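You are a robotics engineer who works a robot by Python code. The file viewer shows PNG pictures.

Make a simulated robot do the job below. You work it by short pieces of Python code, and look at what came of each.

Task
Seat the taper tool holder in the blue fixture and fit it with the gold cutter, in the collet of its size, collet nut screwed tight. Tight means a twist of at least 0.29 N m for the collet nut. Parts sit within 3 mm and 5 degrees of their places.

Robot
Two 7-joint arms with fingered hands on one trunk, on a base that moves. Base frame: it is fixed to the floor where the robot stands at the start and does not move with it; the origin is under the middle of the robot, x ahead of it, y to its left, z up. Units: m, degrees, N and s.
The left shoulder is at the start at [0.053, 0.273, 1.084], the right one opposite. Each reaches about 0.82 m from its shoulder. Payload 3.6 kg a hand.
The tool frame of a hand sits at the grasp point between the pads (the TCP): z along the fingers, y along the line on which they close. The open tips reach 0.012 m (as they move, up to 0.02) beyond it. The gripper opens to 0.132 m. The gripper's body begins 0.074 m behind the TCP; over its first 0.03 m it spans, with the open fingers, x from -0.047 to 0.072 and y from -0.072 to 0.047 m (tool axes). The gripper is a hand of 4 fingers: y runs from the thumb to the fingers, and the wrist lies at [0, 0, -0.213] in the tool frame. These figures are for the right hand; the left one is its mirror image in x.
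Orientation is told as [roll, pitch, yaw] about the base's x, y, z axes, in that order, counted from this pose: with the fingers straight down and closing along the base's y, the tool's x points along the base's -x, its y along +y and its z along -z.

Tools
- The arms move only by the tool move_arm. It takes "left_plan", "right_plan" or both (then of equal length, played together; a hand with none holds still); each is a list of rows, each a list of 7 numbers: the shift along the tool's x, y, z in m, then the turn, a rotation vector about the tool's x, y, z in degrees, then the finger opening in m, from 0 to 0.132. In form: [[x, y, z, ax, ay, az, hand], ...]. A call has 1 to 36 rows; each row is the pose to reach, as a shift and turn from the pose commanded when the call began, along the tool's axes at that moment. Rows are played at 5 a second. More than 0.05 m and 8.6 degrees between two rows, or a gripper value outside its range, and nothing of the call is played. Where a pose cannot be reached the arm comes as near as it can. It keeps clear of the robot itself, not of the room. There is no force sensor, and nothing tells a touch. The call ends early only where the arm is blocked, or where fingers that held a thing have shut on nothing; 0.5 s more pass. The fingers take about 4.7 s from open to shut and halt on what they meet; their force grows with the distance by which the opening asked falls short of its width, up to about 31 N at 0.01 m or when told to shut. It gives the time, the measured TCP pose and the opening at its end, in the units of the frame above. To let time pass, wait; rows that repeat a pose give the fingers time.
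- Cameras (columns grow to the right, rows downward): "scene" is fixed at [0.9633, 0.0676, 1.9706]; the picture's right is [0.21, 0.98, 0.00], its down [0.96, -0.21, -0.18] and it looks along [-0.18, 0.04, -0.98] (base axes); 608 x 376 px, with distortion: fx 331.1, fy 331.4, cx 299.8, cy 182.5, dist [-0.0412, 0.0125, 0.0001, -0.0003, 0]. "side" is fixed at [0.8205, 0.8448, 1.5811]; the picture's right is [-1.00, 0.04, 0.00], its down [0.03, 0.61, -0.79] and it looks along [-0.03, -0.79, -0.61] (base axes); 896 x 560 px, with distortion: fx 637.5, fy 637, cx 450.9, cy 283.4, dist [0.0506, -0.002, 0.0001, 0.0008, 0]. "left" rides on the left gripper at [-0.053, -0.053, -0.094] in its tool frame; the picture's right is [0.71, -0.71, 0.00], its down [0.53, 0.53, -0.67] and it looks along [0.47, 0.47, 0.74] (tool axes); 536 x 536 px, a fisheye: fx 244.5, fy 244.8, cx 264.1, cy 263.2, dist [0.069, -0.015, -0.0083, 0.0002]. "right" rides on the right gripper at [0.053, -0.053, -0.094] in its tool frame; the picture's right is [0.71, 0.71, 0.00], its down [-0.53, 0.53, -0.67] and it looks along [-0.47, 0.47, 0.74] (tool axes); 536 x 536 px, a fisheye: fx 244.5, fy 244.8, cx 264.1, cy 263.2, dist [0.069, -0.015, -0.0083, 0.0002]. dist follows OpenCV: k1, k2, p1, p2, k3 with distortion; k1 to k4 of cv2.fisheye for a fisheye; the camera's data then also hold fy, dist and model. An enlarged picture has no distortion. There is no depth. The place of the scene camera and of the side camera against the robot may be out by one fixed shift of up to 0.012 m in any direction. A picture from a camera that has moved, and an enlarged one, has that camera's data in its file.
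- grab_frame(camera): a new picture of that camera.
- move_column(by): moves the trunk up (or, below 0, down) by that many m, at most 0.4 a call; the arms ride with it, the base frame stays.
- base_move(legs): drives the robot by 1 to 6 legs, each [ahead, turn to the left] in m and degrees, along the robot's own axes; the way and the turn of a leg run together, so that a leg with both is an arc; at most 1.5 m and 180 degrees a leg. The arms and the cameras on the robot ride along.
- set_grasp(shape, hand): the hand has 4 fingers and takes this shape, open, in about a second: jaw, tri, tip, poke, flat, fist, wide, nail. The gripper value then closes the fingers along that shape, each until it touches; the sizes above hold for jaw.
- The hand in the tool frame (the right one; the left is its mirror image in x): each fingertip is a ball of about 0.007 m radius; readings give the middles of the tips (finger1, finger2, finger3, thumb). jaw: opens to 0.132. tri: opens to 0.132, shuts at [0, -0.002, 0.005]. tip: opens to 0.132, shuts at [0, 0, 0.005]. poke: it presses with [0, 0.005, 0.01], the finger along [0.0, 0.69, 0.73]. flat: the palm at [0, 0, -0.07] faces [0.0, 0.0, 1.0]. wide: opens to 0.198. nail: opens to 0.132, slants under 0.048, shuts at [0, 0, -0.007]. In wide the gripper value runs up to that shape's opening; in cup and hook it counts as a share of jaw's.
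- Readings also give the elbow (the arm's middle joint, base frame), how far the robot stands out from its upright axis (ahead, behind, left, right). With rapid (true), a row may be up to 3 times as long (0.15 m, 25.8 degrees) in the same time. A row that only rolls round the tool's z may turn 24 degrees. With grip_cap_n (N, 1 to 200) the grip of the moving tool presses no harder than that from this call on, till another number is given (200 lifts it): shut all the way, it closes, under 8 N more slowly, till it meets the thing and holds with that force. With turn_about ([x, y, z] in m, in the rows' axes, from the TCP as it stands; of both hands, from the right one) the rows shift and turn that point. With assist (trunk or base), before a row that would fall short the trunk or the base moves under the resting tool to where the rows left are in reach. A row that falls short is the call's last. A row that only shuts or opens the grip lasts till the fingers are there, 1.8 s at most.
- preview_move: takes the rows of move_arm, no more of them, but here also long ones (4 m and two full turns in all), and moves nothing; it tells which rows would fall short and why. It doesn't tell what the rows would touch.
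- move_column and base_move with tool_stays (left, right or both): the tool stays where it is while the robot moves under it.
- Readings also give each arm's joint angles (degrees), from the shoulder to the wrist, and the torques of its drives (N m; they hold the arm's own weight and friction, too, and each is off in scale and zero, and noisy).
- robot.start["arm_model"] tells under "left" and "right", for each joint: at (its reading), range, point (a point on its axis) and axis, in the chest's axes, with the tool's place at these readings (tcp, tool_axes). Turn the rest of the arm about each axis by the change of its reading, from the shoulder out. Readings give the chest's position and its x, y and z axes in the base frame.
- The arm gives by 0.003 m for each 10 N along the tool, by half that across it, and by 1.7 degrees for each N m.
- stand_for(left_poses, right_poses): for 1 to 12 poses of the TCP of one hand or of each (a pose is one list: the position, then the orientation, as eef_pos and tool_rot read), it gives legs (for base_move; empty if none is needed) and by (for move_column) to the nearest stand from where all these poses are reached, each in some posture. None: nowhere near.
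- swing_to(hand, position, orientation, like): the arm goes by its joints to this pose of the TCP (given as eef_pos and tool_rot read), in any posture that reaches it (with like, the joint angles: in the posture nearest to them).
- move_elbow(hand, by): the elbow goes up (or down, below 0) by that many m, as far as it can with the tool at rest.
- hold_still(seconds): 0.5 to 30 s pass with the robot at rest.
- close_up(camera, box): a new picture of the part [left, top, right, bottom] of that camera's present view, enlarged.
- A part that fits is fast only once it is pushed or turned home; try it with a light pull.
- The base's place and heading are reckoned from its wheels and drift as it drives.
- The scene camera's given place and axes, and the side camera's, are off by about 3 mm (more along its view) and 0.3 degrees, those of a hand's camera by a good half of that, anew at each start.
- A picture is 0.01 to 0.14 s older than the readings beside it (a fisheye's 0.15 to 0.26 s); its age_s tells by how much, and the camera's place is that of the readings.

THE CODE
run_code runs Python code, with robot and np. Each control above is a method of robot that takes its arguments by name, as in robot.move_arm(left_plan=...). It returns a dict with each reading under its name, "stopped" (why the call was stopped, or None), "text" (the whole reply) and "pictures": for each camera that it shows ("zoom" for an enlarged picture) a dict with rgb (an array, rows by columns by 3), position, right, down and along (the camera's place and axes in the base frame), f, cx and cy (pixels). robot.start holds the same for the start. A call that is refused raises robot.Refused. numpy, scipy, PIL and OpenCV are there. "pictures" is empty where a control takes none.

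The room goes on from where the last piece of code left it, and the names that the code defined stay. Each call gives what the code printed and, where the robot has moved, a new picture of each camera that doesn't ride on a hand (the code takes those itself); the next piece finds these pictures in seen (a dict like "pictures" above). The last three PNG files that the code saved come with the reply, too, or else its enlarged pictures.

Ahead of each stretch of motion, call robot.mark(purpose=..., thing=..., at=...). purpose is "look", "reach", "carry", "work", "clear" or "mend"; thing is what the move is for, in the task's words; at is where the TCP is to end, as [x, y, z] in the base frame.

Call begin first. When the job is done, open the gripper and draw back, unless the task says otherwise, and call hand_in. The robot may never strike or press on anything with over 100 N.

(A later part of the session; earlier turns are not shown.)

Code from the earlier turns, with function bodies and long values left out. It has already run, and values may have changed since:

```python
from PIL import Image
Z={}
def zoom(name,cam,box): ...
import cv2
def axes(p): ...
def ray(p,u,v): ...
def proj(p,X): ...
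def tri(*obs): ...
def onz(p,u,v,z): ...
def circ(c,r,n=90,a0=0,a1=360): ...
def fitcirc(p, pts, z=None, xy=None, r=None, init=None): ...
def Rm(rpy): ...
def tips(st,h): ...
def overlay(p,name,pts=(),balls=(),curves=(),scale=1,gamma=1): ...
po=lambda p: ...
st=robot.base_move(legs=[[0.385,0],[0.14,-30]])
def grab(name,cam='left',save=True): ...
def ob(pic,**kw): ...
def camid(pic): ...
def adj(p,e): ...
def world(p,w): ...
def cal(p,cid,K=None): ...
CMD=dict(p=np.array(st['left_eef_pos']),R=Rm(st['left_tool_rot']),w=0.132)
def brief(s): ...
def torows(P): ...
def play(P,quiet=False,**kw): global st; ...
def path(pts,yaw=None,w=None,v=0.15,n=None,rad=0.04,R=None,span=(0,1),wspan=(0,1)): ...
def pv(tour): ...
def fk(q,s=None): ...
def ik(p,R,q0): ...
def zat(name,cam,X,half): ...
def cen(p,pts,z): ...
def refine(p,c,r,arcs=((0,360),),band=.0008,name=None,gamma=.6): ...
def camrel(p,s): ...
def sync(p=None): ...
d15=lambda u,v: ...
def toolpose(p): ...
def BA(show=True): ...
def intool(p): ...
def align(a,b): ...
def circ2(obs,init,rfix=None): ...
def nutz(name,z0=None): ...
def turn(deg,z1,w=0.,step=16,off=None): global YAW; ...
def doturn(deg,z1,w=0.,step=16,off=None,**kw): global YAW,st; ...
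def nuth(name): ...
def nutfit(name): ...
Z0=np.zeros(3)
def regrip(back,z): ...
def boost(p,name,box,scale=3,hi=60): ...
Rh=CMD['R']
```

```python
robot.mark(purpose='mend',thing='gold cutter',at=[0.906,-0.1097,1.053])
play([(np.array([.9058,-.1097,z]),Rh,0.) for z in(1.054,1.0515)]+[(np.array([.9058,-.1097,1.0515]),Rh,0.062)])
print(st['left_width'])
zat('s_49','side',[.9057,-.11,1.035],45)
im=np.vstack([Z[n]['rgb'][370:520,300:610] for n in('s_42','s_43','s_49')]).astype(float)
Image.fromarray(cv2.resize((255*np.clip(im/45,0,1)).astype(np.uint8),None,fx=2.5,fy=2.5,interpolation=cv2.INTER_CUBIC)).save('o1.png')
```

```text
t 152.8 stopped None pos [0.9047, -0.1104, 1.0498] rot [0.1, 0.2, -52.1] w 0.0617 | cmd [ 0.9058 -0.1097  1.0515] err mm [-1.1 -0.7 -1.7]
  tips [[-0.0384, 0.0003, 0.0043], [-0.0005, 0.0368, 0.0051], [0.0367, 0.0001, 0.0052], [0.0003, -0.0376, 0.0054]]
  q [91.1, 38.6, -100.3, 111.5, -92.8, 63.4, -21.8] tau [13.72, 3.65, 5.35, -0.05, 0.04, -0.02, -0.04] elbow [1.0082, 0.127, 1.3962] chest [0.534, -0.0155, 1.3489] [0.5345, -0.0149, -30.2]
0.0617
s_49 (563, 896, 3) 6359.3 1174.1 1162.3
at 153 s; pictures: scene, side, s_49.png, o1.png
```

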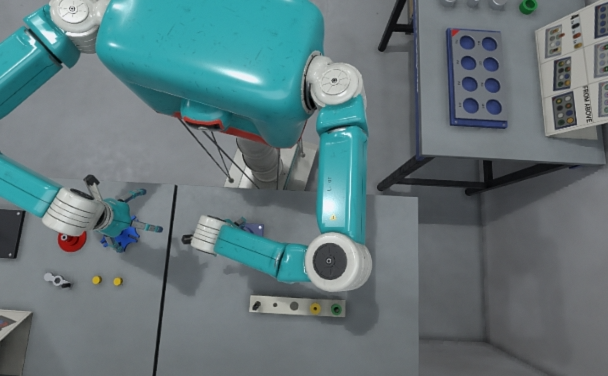

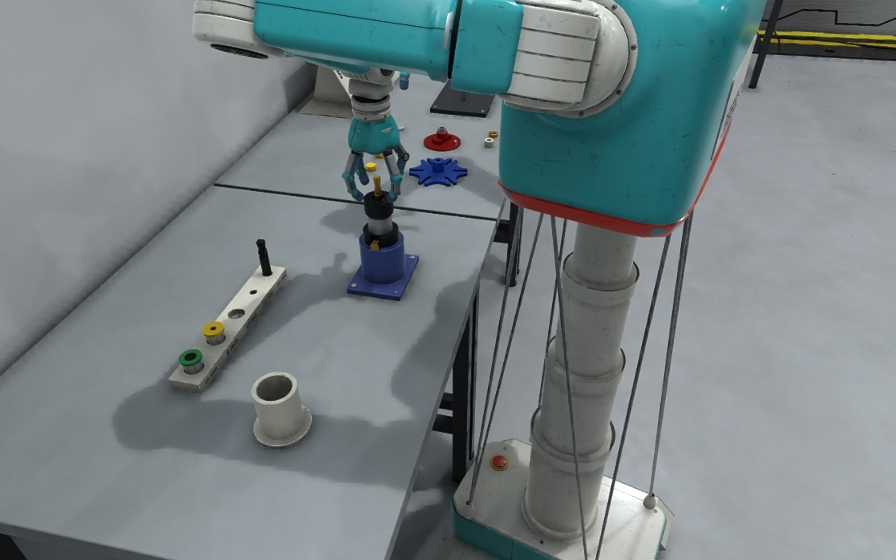

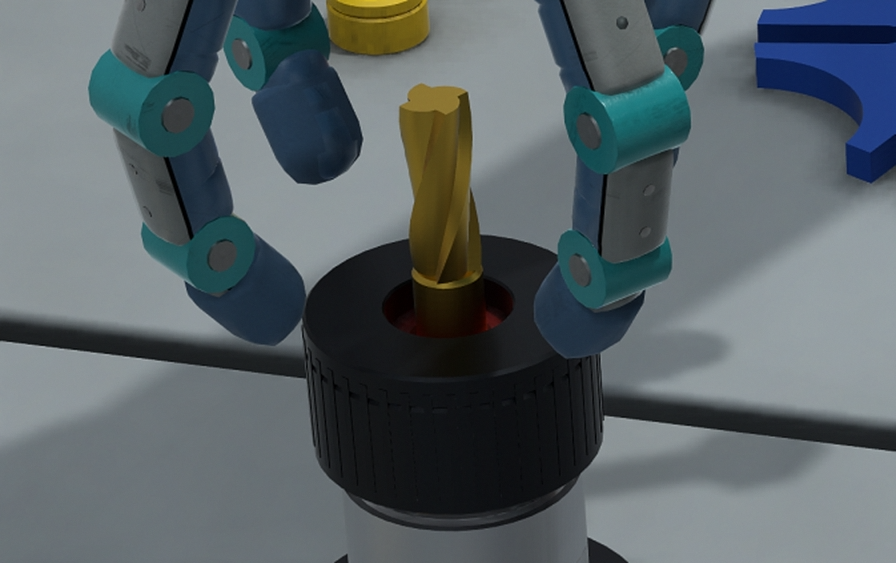

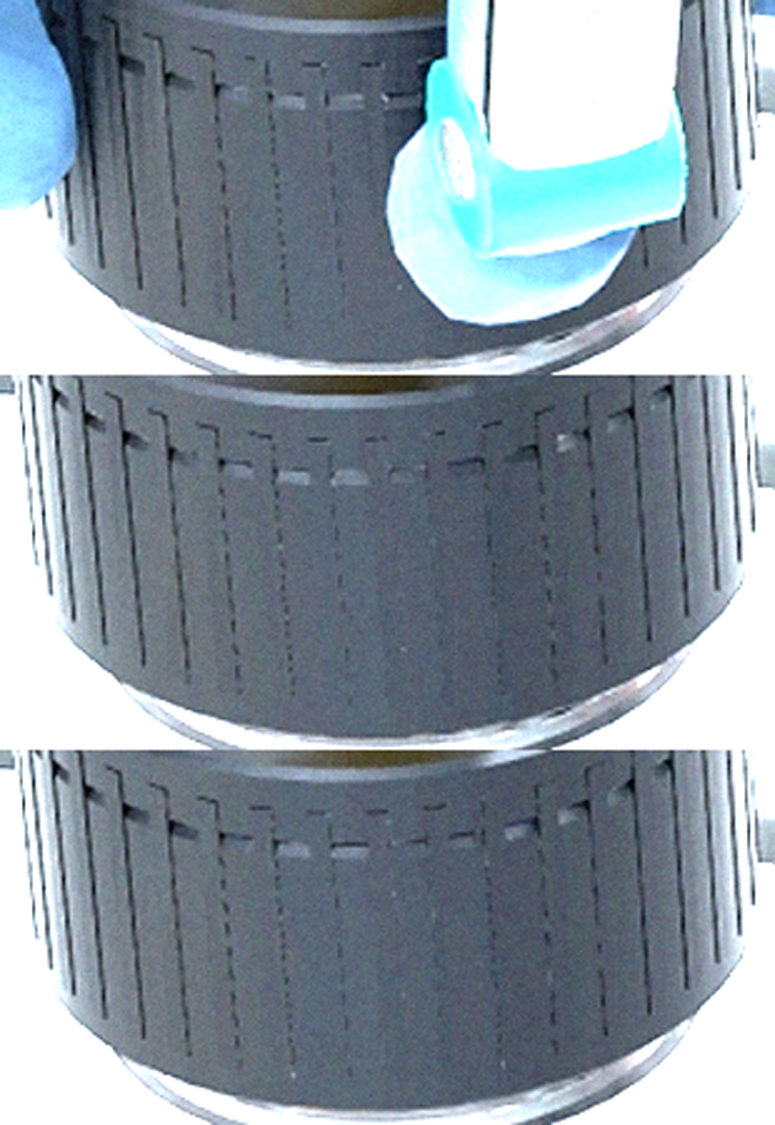

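```python
robot.mark(purpose='mend',thing='collet nut',at=[0.9062,-0.1099,1.022])
AX=np.array([0.9062,-0.1099]);YAW=-52.
P=path([[*AX,1.0225]],n=3);P+=[(P[-1][0],P[-1][1],0.)]*2
play(P)
zoom('L50_h','left',[174,140,354,320])
doturn(-5,1.022,step=5,off=Z0)
doturn(-30,1.022,step=10,off=Z0)
zoom('L51_h','left',[174,140,354,320]);nuth('s_51')
```

```text
t 155.4 stopped None pos [0.9067, -0.1083, 1.0205] rot [0.0, 0.1, -52.1] w 0.0467 | cmd [ 0.9062 -0.1099  1.0225] err mm [ 0.5  1.6 -2. ]
  tips [[-0.0303, 0.0004, 0.0057], [0.0003, 0.0261, 0.0038], [0.0263, -0.0005, 0.004], [0.0001, -0.0293, 0.0035]]
  q [87.9, 36.9, -102.1, 109.3, -96.4, 61.5, -21.5] tau [14.78, 3.77, 6.42, -0.19, -0.2, -0.23, 0.02] elbow [1.0081, 0.1232, 1.3766] chest [0.5342, -0.0154, 1.3489] [0.5344, -0.0149, -30.2]
L50_h (536, 536, 3) 650.2 268.1 371.5
t 156.0 stopped None pos [0.9074, -0.1085, 1.0211] rot [-0.2, 0.1, -47.5] w 0.0466 | cmd [ 0.9062 -0.1099  1.022 ] err mm [ 1.2  1.4 -0.9]
  tips [[-0.0303, 0.0004, 0.0057], [0.0003, 0.0261, 0.0038], [0.0263, -0.0005, 0.004], [0.0012, -0.029, 0.0046]]
  q [88.5, 36.7, -102.7, 109.3, -95.9, 60.9, -16.9] tau [15.25, 2.76, 7.11, -1.2, -0.09, -0.55, 0.25] elbow [1.0102, 0.1204, 1.3769] chest [0.5341, -0.0151, 1.3484] [0.5344, -0.0149, -30.2]
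t 157.0 stopped None pos [0.9059, -0.1096, 1.0199] rot [-0.1, 0.1, -17.2] w 0.0466 | cmd [ 0.9062 -0.1099  1.022 ] err mm [-0.3  0.3 -2.1]
  tips [[-0.029, -0.0005, 0.0049], [0.0003, 0.0261, 0.0038], [0.0263, -0.0005, 0.004], [0.0012, -0.029, 0.0046]]
  q [87.0, 37.0, -100.9, 109.4, -96.8, 62.4, 13.3] tau [13.96, 4.81, 5.79, -0.38, -0.06, 0.22, 0.13] elbow [1.0114, 0.1226, 1.3701] chest [0.5341, -0.0157, 1.3485] [0.5345, -0.0149, -30.2]
L51_h (536, 536, 3) 650.2 268.1 371.5
s_51 (563, 896, 3) 6359.3 1174.1 1162.3
s_51 nut bottom z 1.0044
at 157 s; pictures: scene, side, L50_h.png, L51_h.png, s_51.png
```

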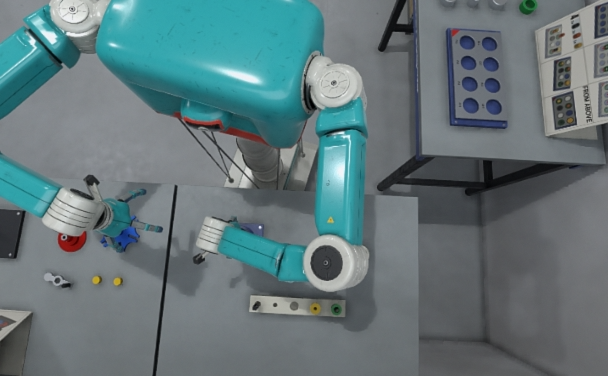

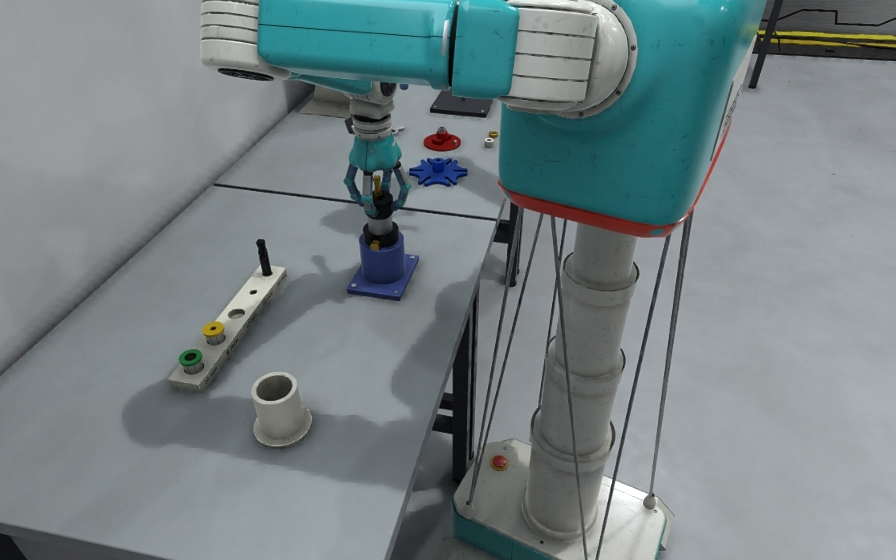

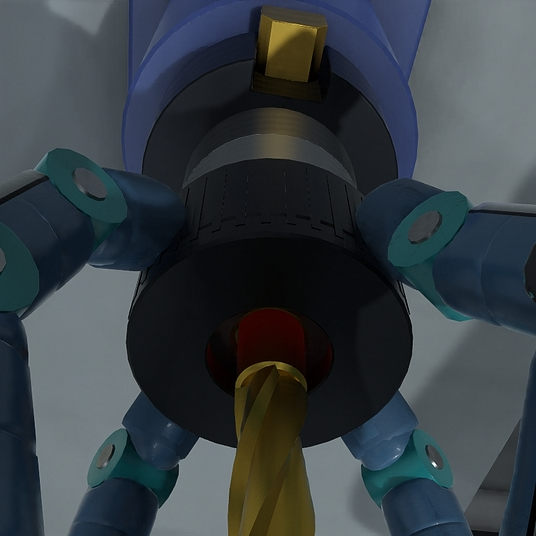

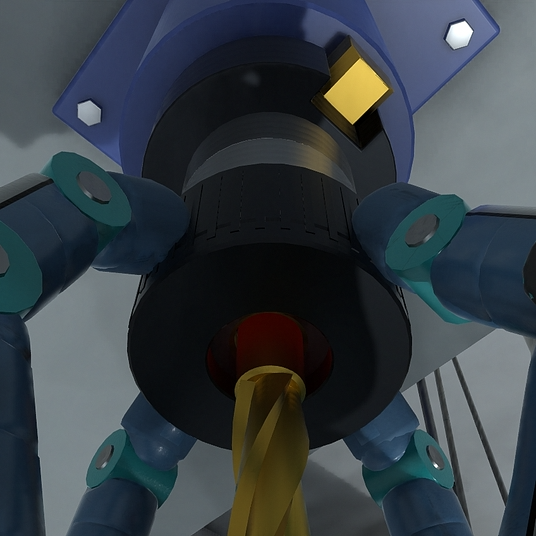

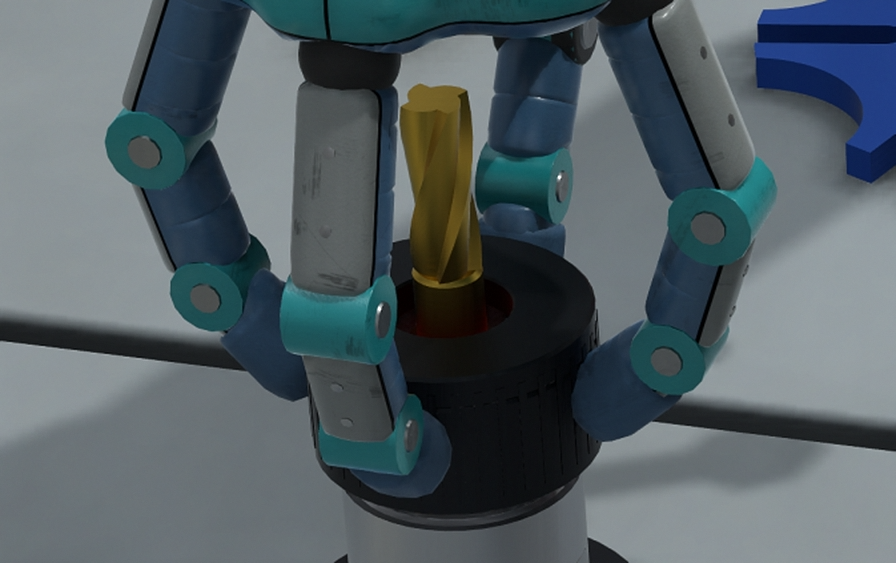

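```python
robot.mark(purpose='work',thing='collet nut',at=[0.9062,-0.1099,1.021])
done=0
for d in(35,6,5,4,4):
    doturn(d,1.021,step=7,off=Z0);done+=d
    if st['stopped'] or st['left_joint torques'][6]<-0.75: break
print('turned',done)
nuth('s_52');zoom('L52_h','left',[174,140,354,320])
```

```text
t 158.5 stopped None pos [0.9072, -0.1109, 1.0201] rot [0.0, 0.1, -50.8] w 0.0465 | cmd [ 0.9062 -0.1099  1.021 ] err mm [ 1.  -1.  -0.9]
  tips [[-0.029, -0.0005, 0.0049], [0.0003, 0.0261, 0.0038], [0.0263, -0.0005, 0.004], [0.0012, -0.029, 0.0046]]
  q [88.2, 36.4, -102.8, 109.0, -96.2, 60.8, -20.2] tau [13.22, 2.17, 5.72, 1.76, -0.09, -0.48, -0.9] elbow [1.0091, 0.1173, 1.3792] chest [0.5346, -0.014, 1.3519] [0.5345, -0.0149, -30.2]
turned 35
s_52 (563, 896, 3) 6359.3 1174.1 1162.3
s_52 nut bottom z 1.00425
L52_h (536, 536, 3) 650.2 268.1 371.5
at 158 s; pictures: scene, side, s_52.png, L52_h.png
```

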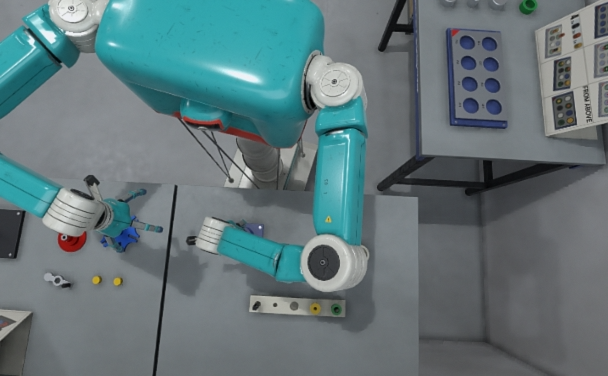

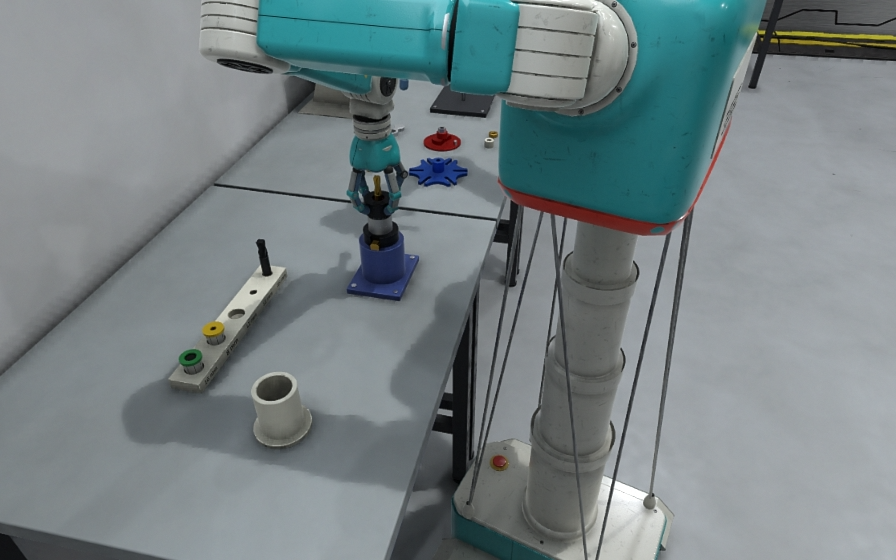

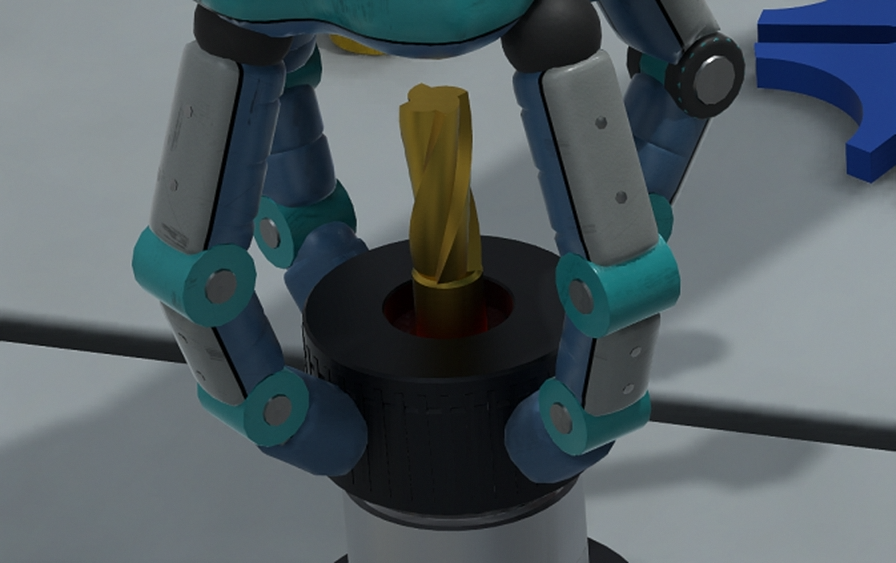

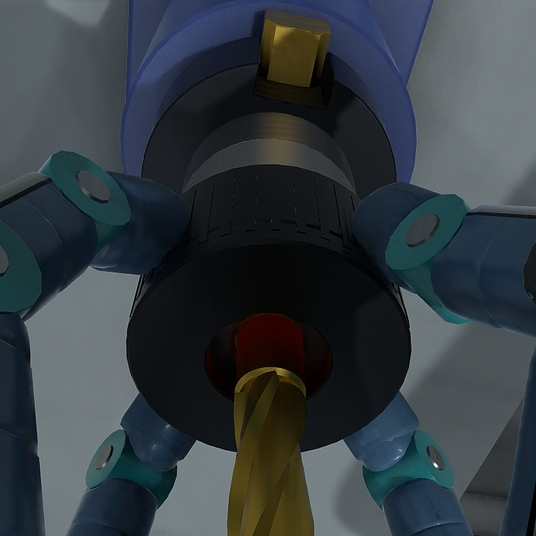

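```python
robot.mark(purpose='clear',thing='collet nut',at=[1.0,-0.06,1.17])
play([(CMD['p'],CMD['R'],0.064)],quiet=True);print(st['left_width'])
assert st['left_width']>.058
P=path([[*AX,1.15],[1.02,-0.05,1.17]],w=0.09,v=.15,rad=.04)
print(robot.preview_move(left_plan=torows(P))['text'].split('\n')[0])
play(P)
q=cal(zat('s_53','side',[.9057,-.11,1.0],70),'side');t=cal(zat('t_53','scene',[.9057,-.11,1.0],28),'scene')
zoom('s_rack2','side',[150,225,310,400])
print('flange',refine(q,[.9058,-.110,.9468],.0317,arcs=((100,170),(10,55)),band=.001),'before',refine(cal(Z['s_10'],'side'),[.9058,-.110,.9468],.0317,arcs=((100,170),(10,55)),band=.001),'fixture',refine(q,[.9058,-.110,.9468],.0397,band=.001))
```

```text
0.0637
every row is in reach
t 162.3 stopped None pos [1.0199, -0.0494, 1.1688] rot [-0.1, 0.2, -52.2] w 0.0889 | cmd [ 1.02 -0.05  1.17] err mm [-0.1  0.6 -1.2]
  tips [[-0.0512, -0.0003, 0.0052], [0.0006, 0.0518, 0.0048], [0.0515, 0.0006, 0.0046], [0.0002, -0.0507, 0.0048]]
  q [97.3, 59.9, -93.8, 107.3, -76.8, 74.1, -48.9] tau [12.79, 2.73, 5.65, -1.39, -0.01, 0.0, -0.07] elbow [1.0063, 0.2289, 1.4573] chest [0.5357, -0.0143, 1.3491] [0.5344, -0.0149, -30.2]
s_53 (563, 896, 3) 4089.9 908.2 736.2
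t_53 (378, 608, 3) 3542.6 999.5 -401.4
s_rack2 (563, 896, 3) 2056.4 1154.8 188.1
flange (array([ 0.9059, -0.1118,  0.9468]), np.float64(0.031137264398797822), 0.08387015057202685) before (array([ 0.9058, -0.111 ,  0.9468]), np.float64(0.031281279852017), 0.0454011841449567) fixture (array([ 0.9058, -0.1096,  0.9468]), np.float64(0.03985675267258041), 0.15427955462360074)
at 162 s; pictures: scene, side, s_53.png, t_53.png, s_rack2.png
```

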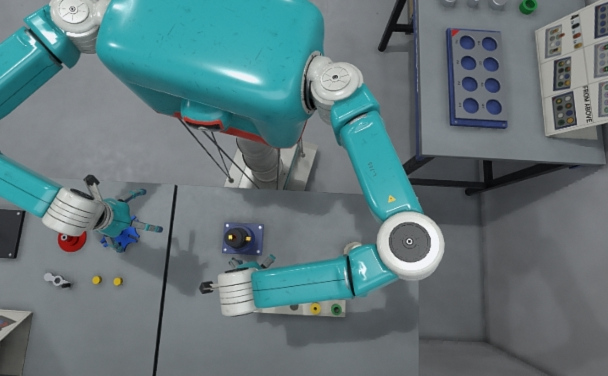

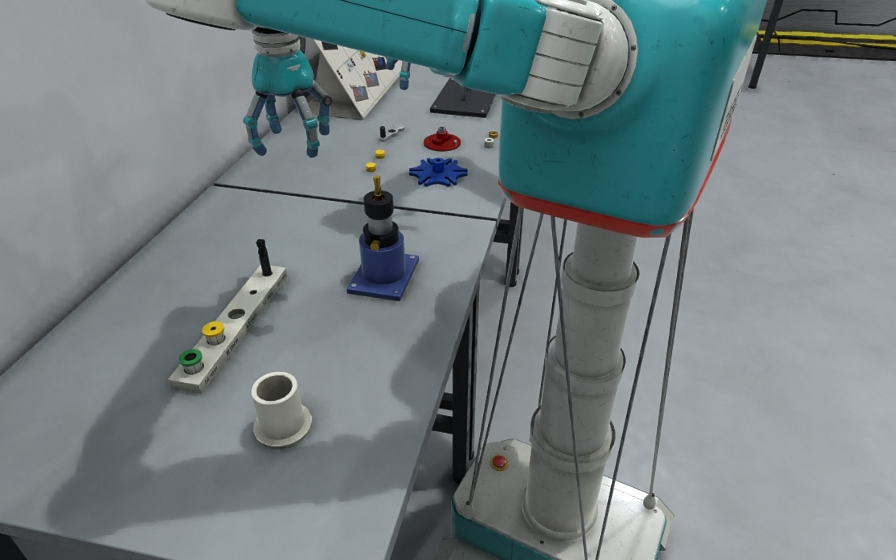

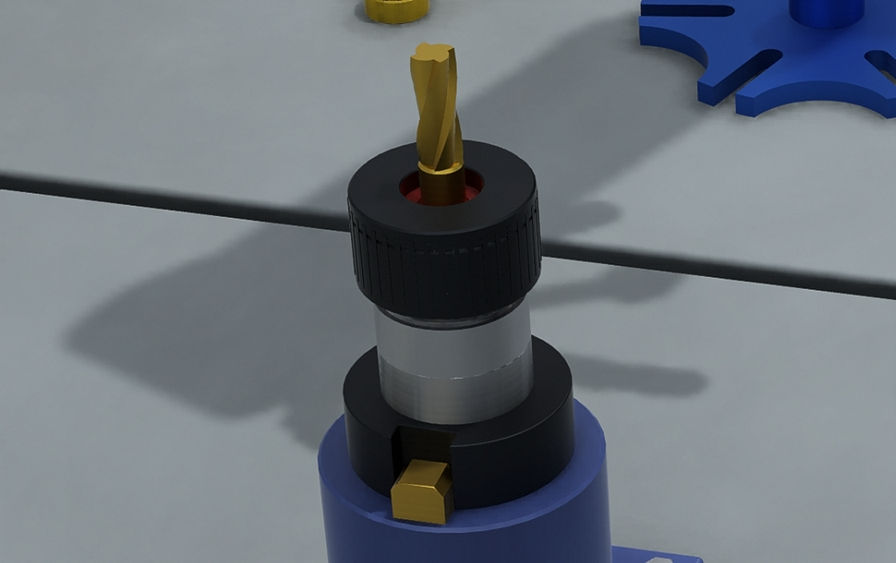

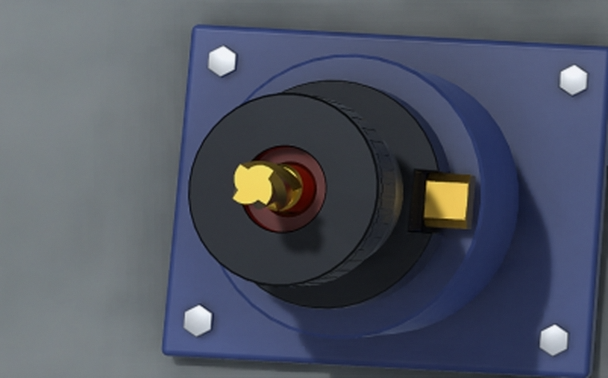

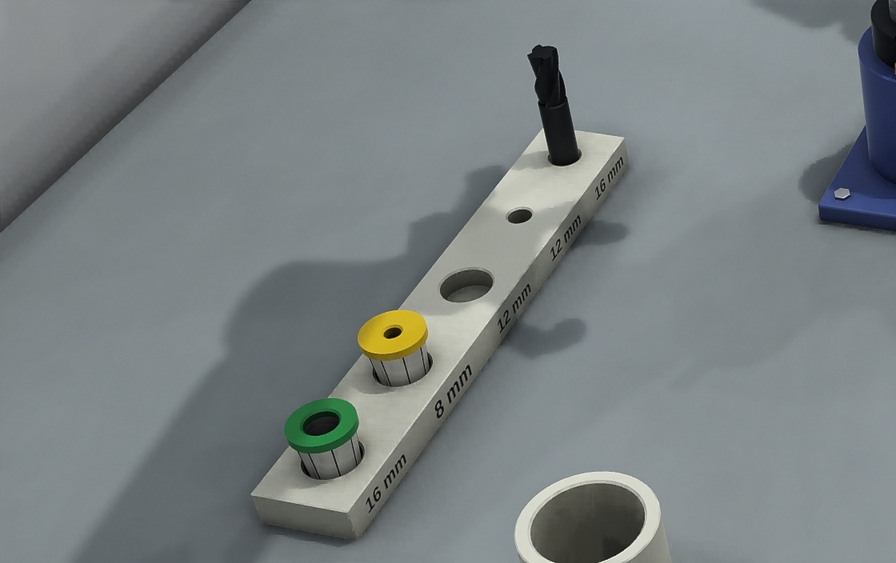

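Request:
hand_in()

```text
Handed in.
```

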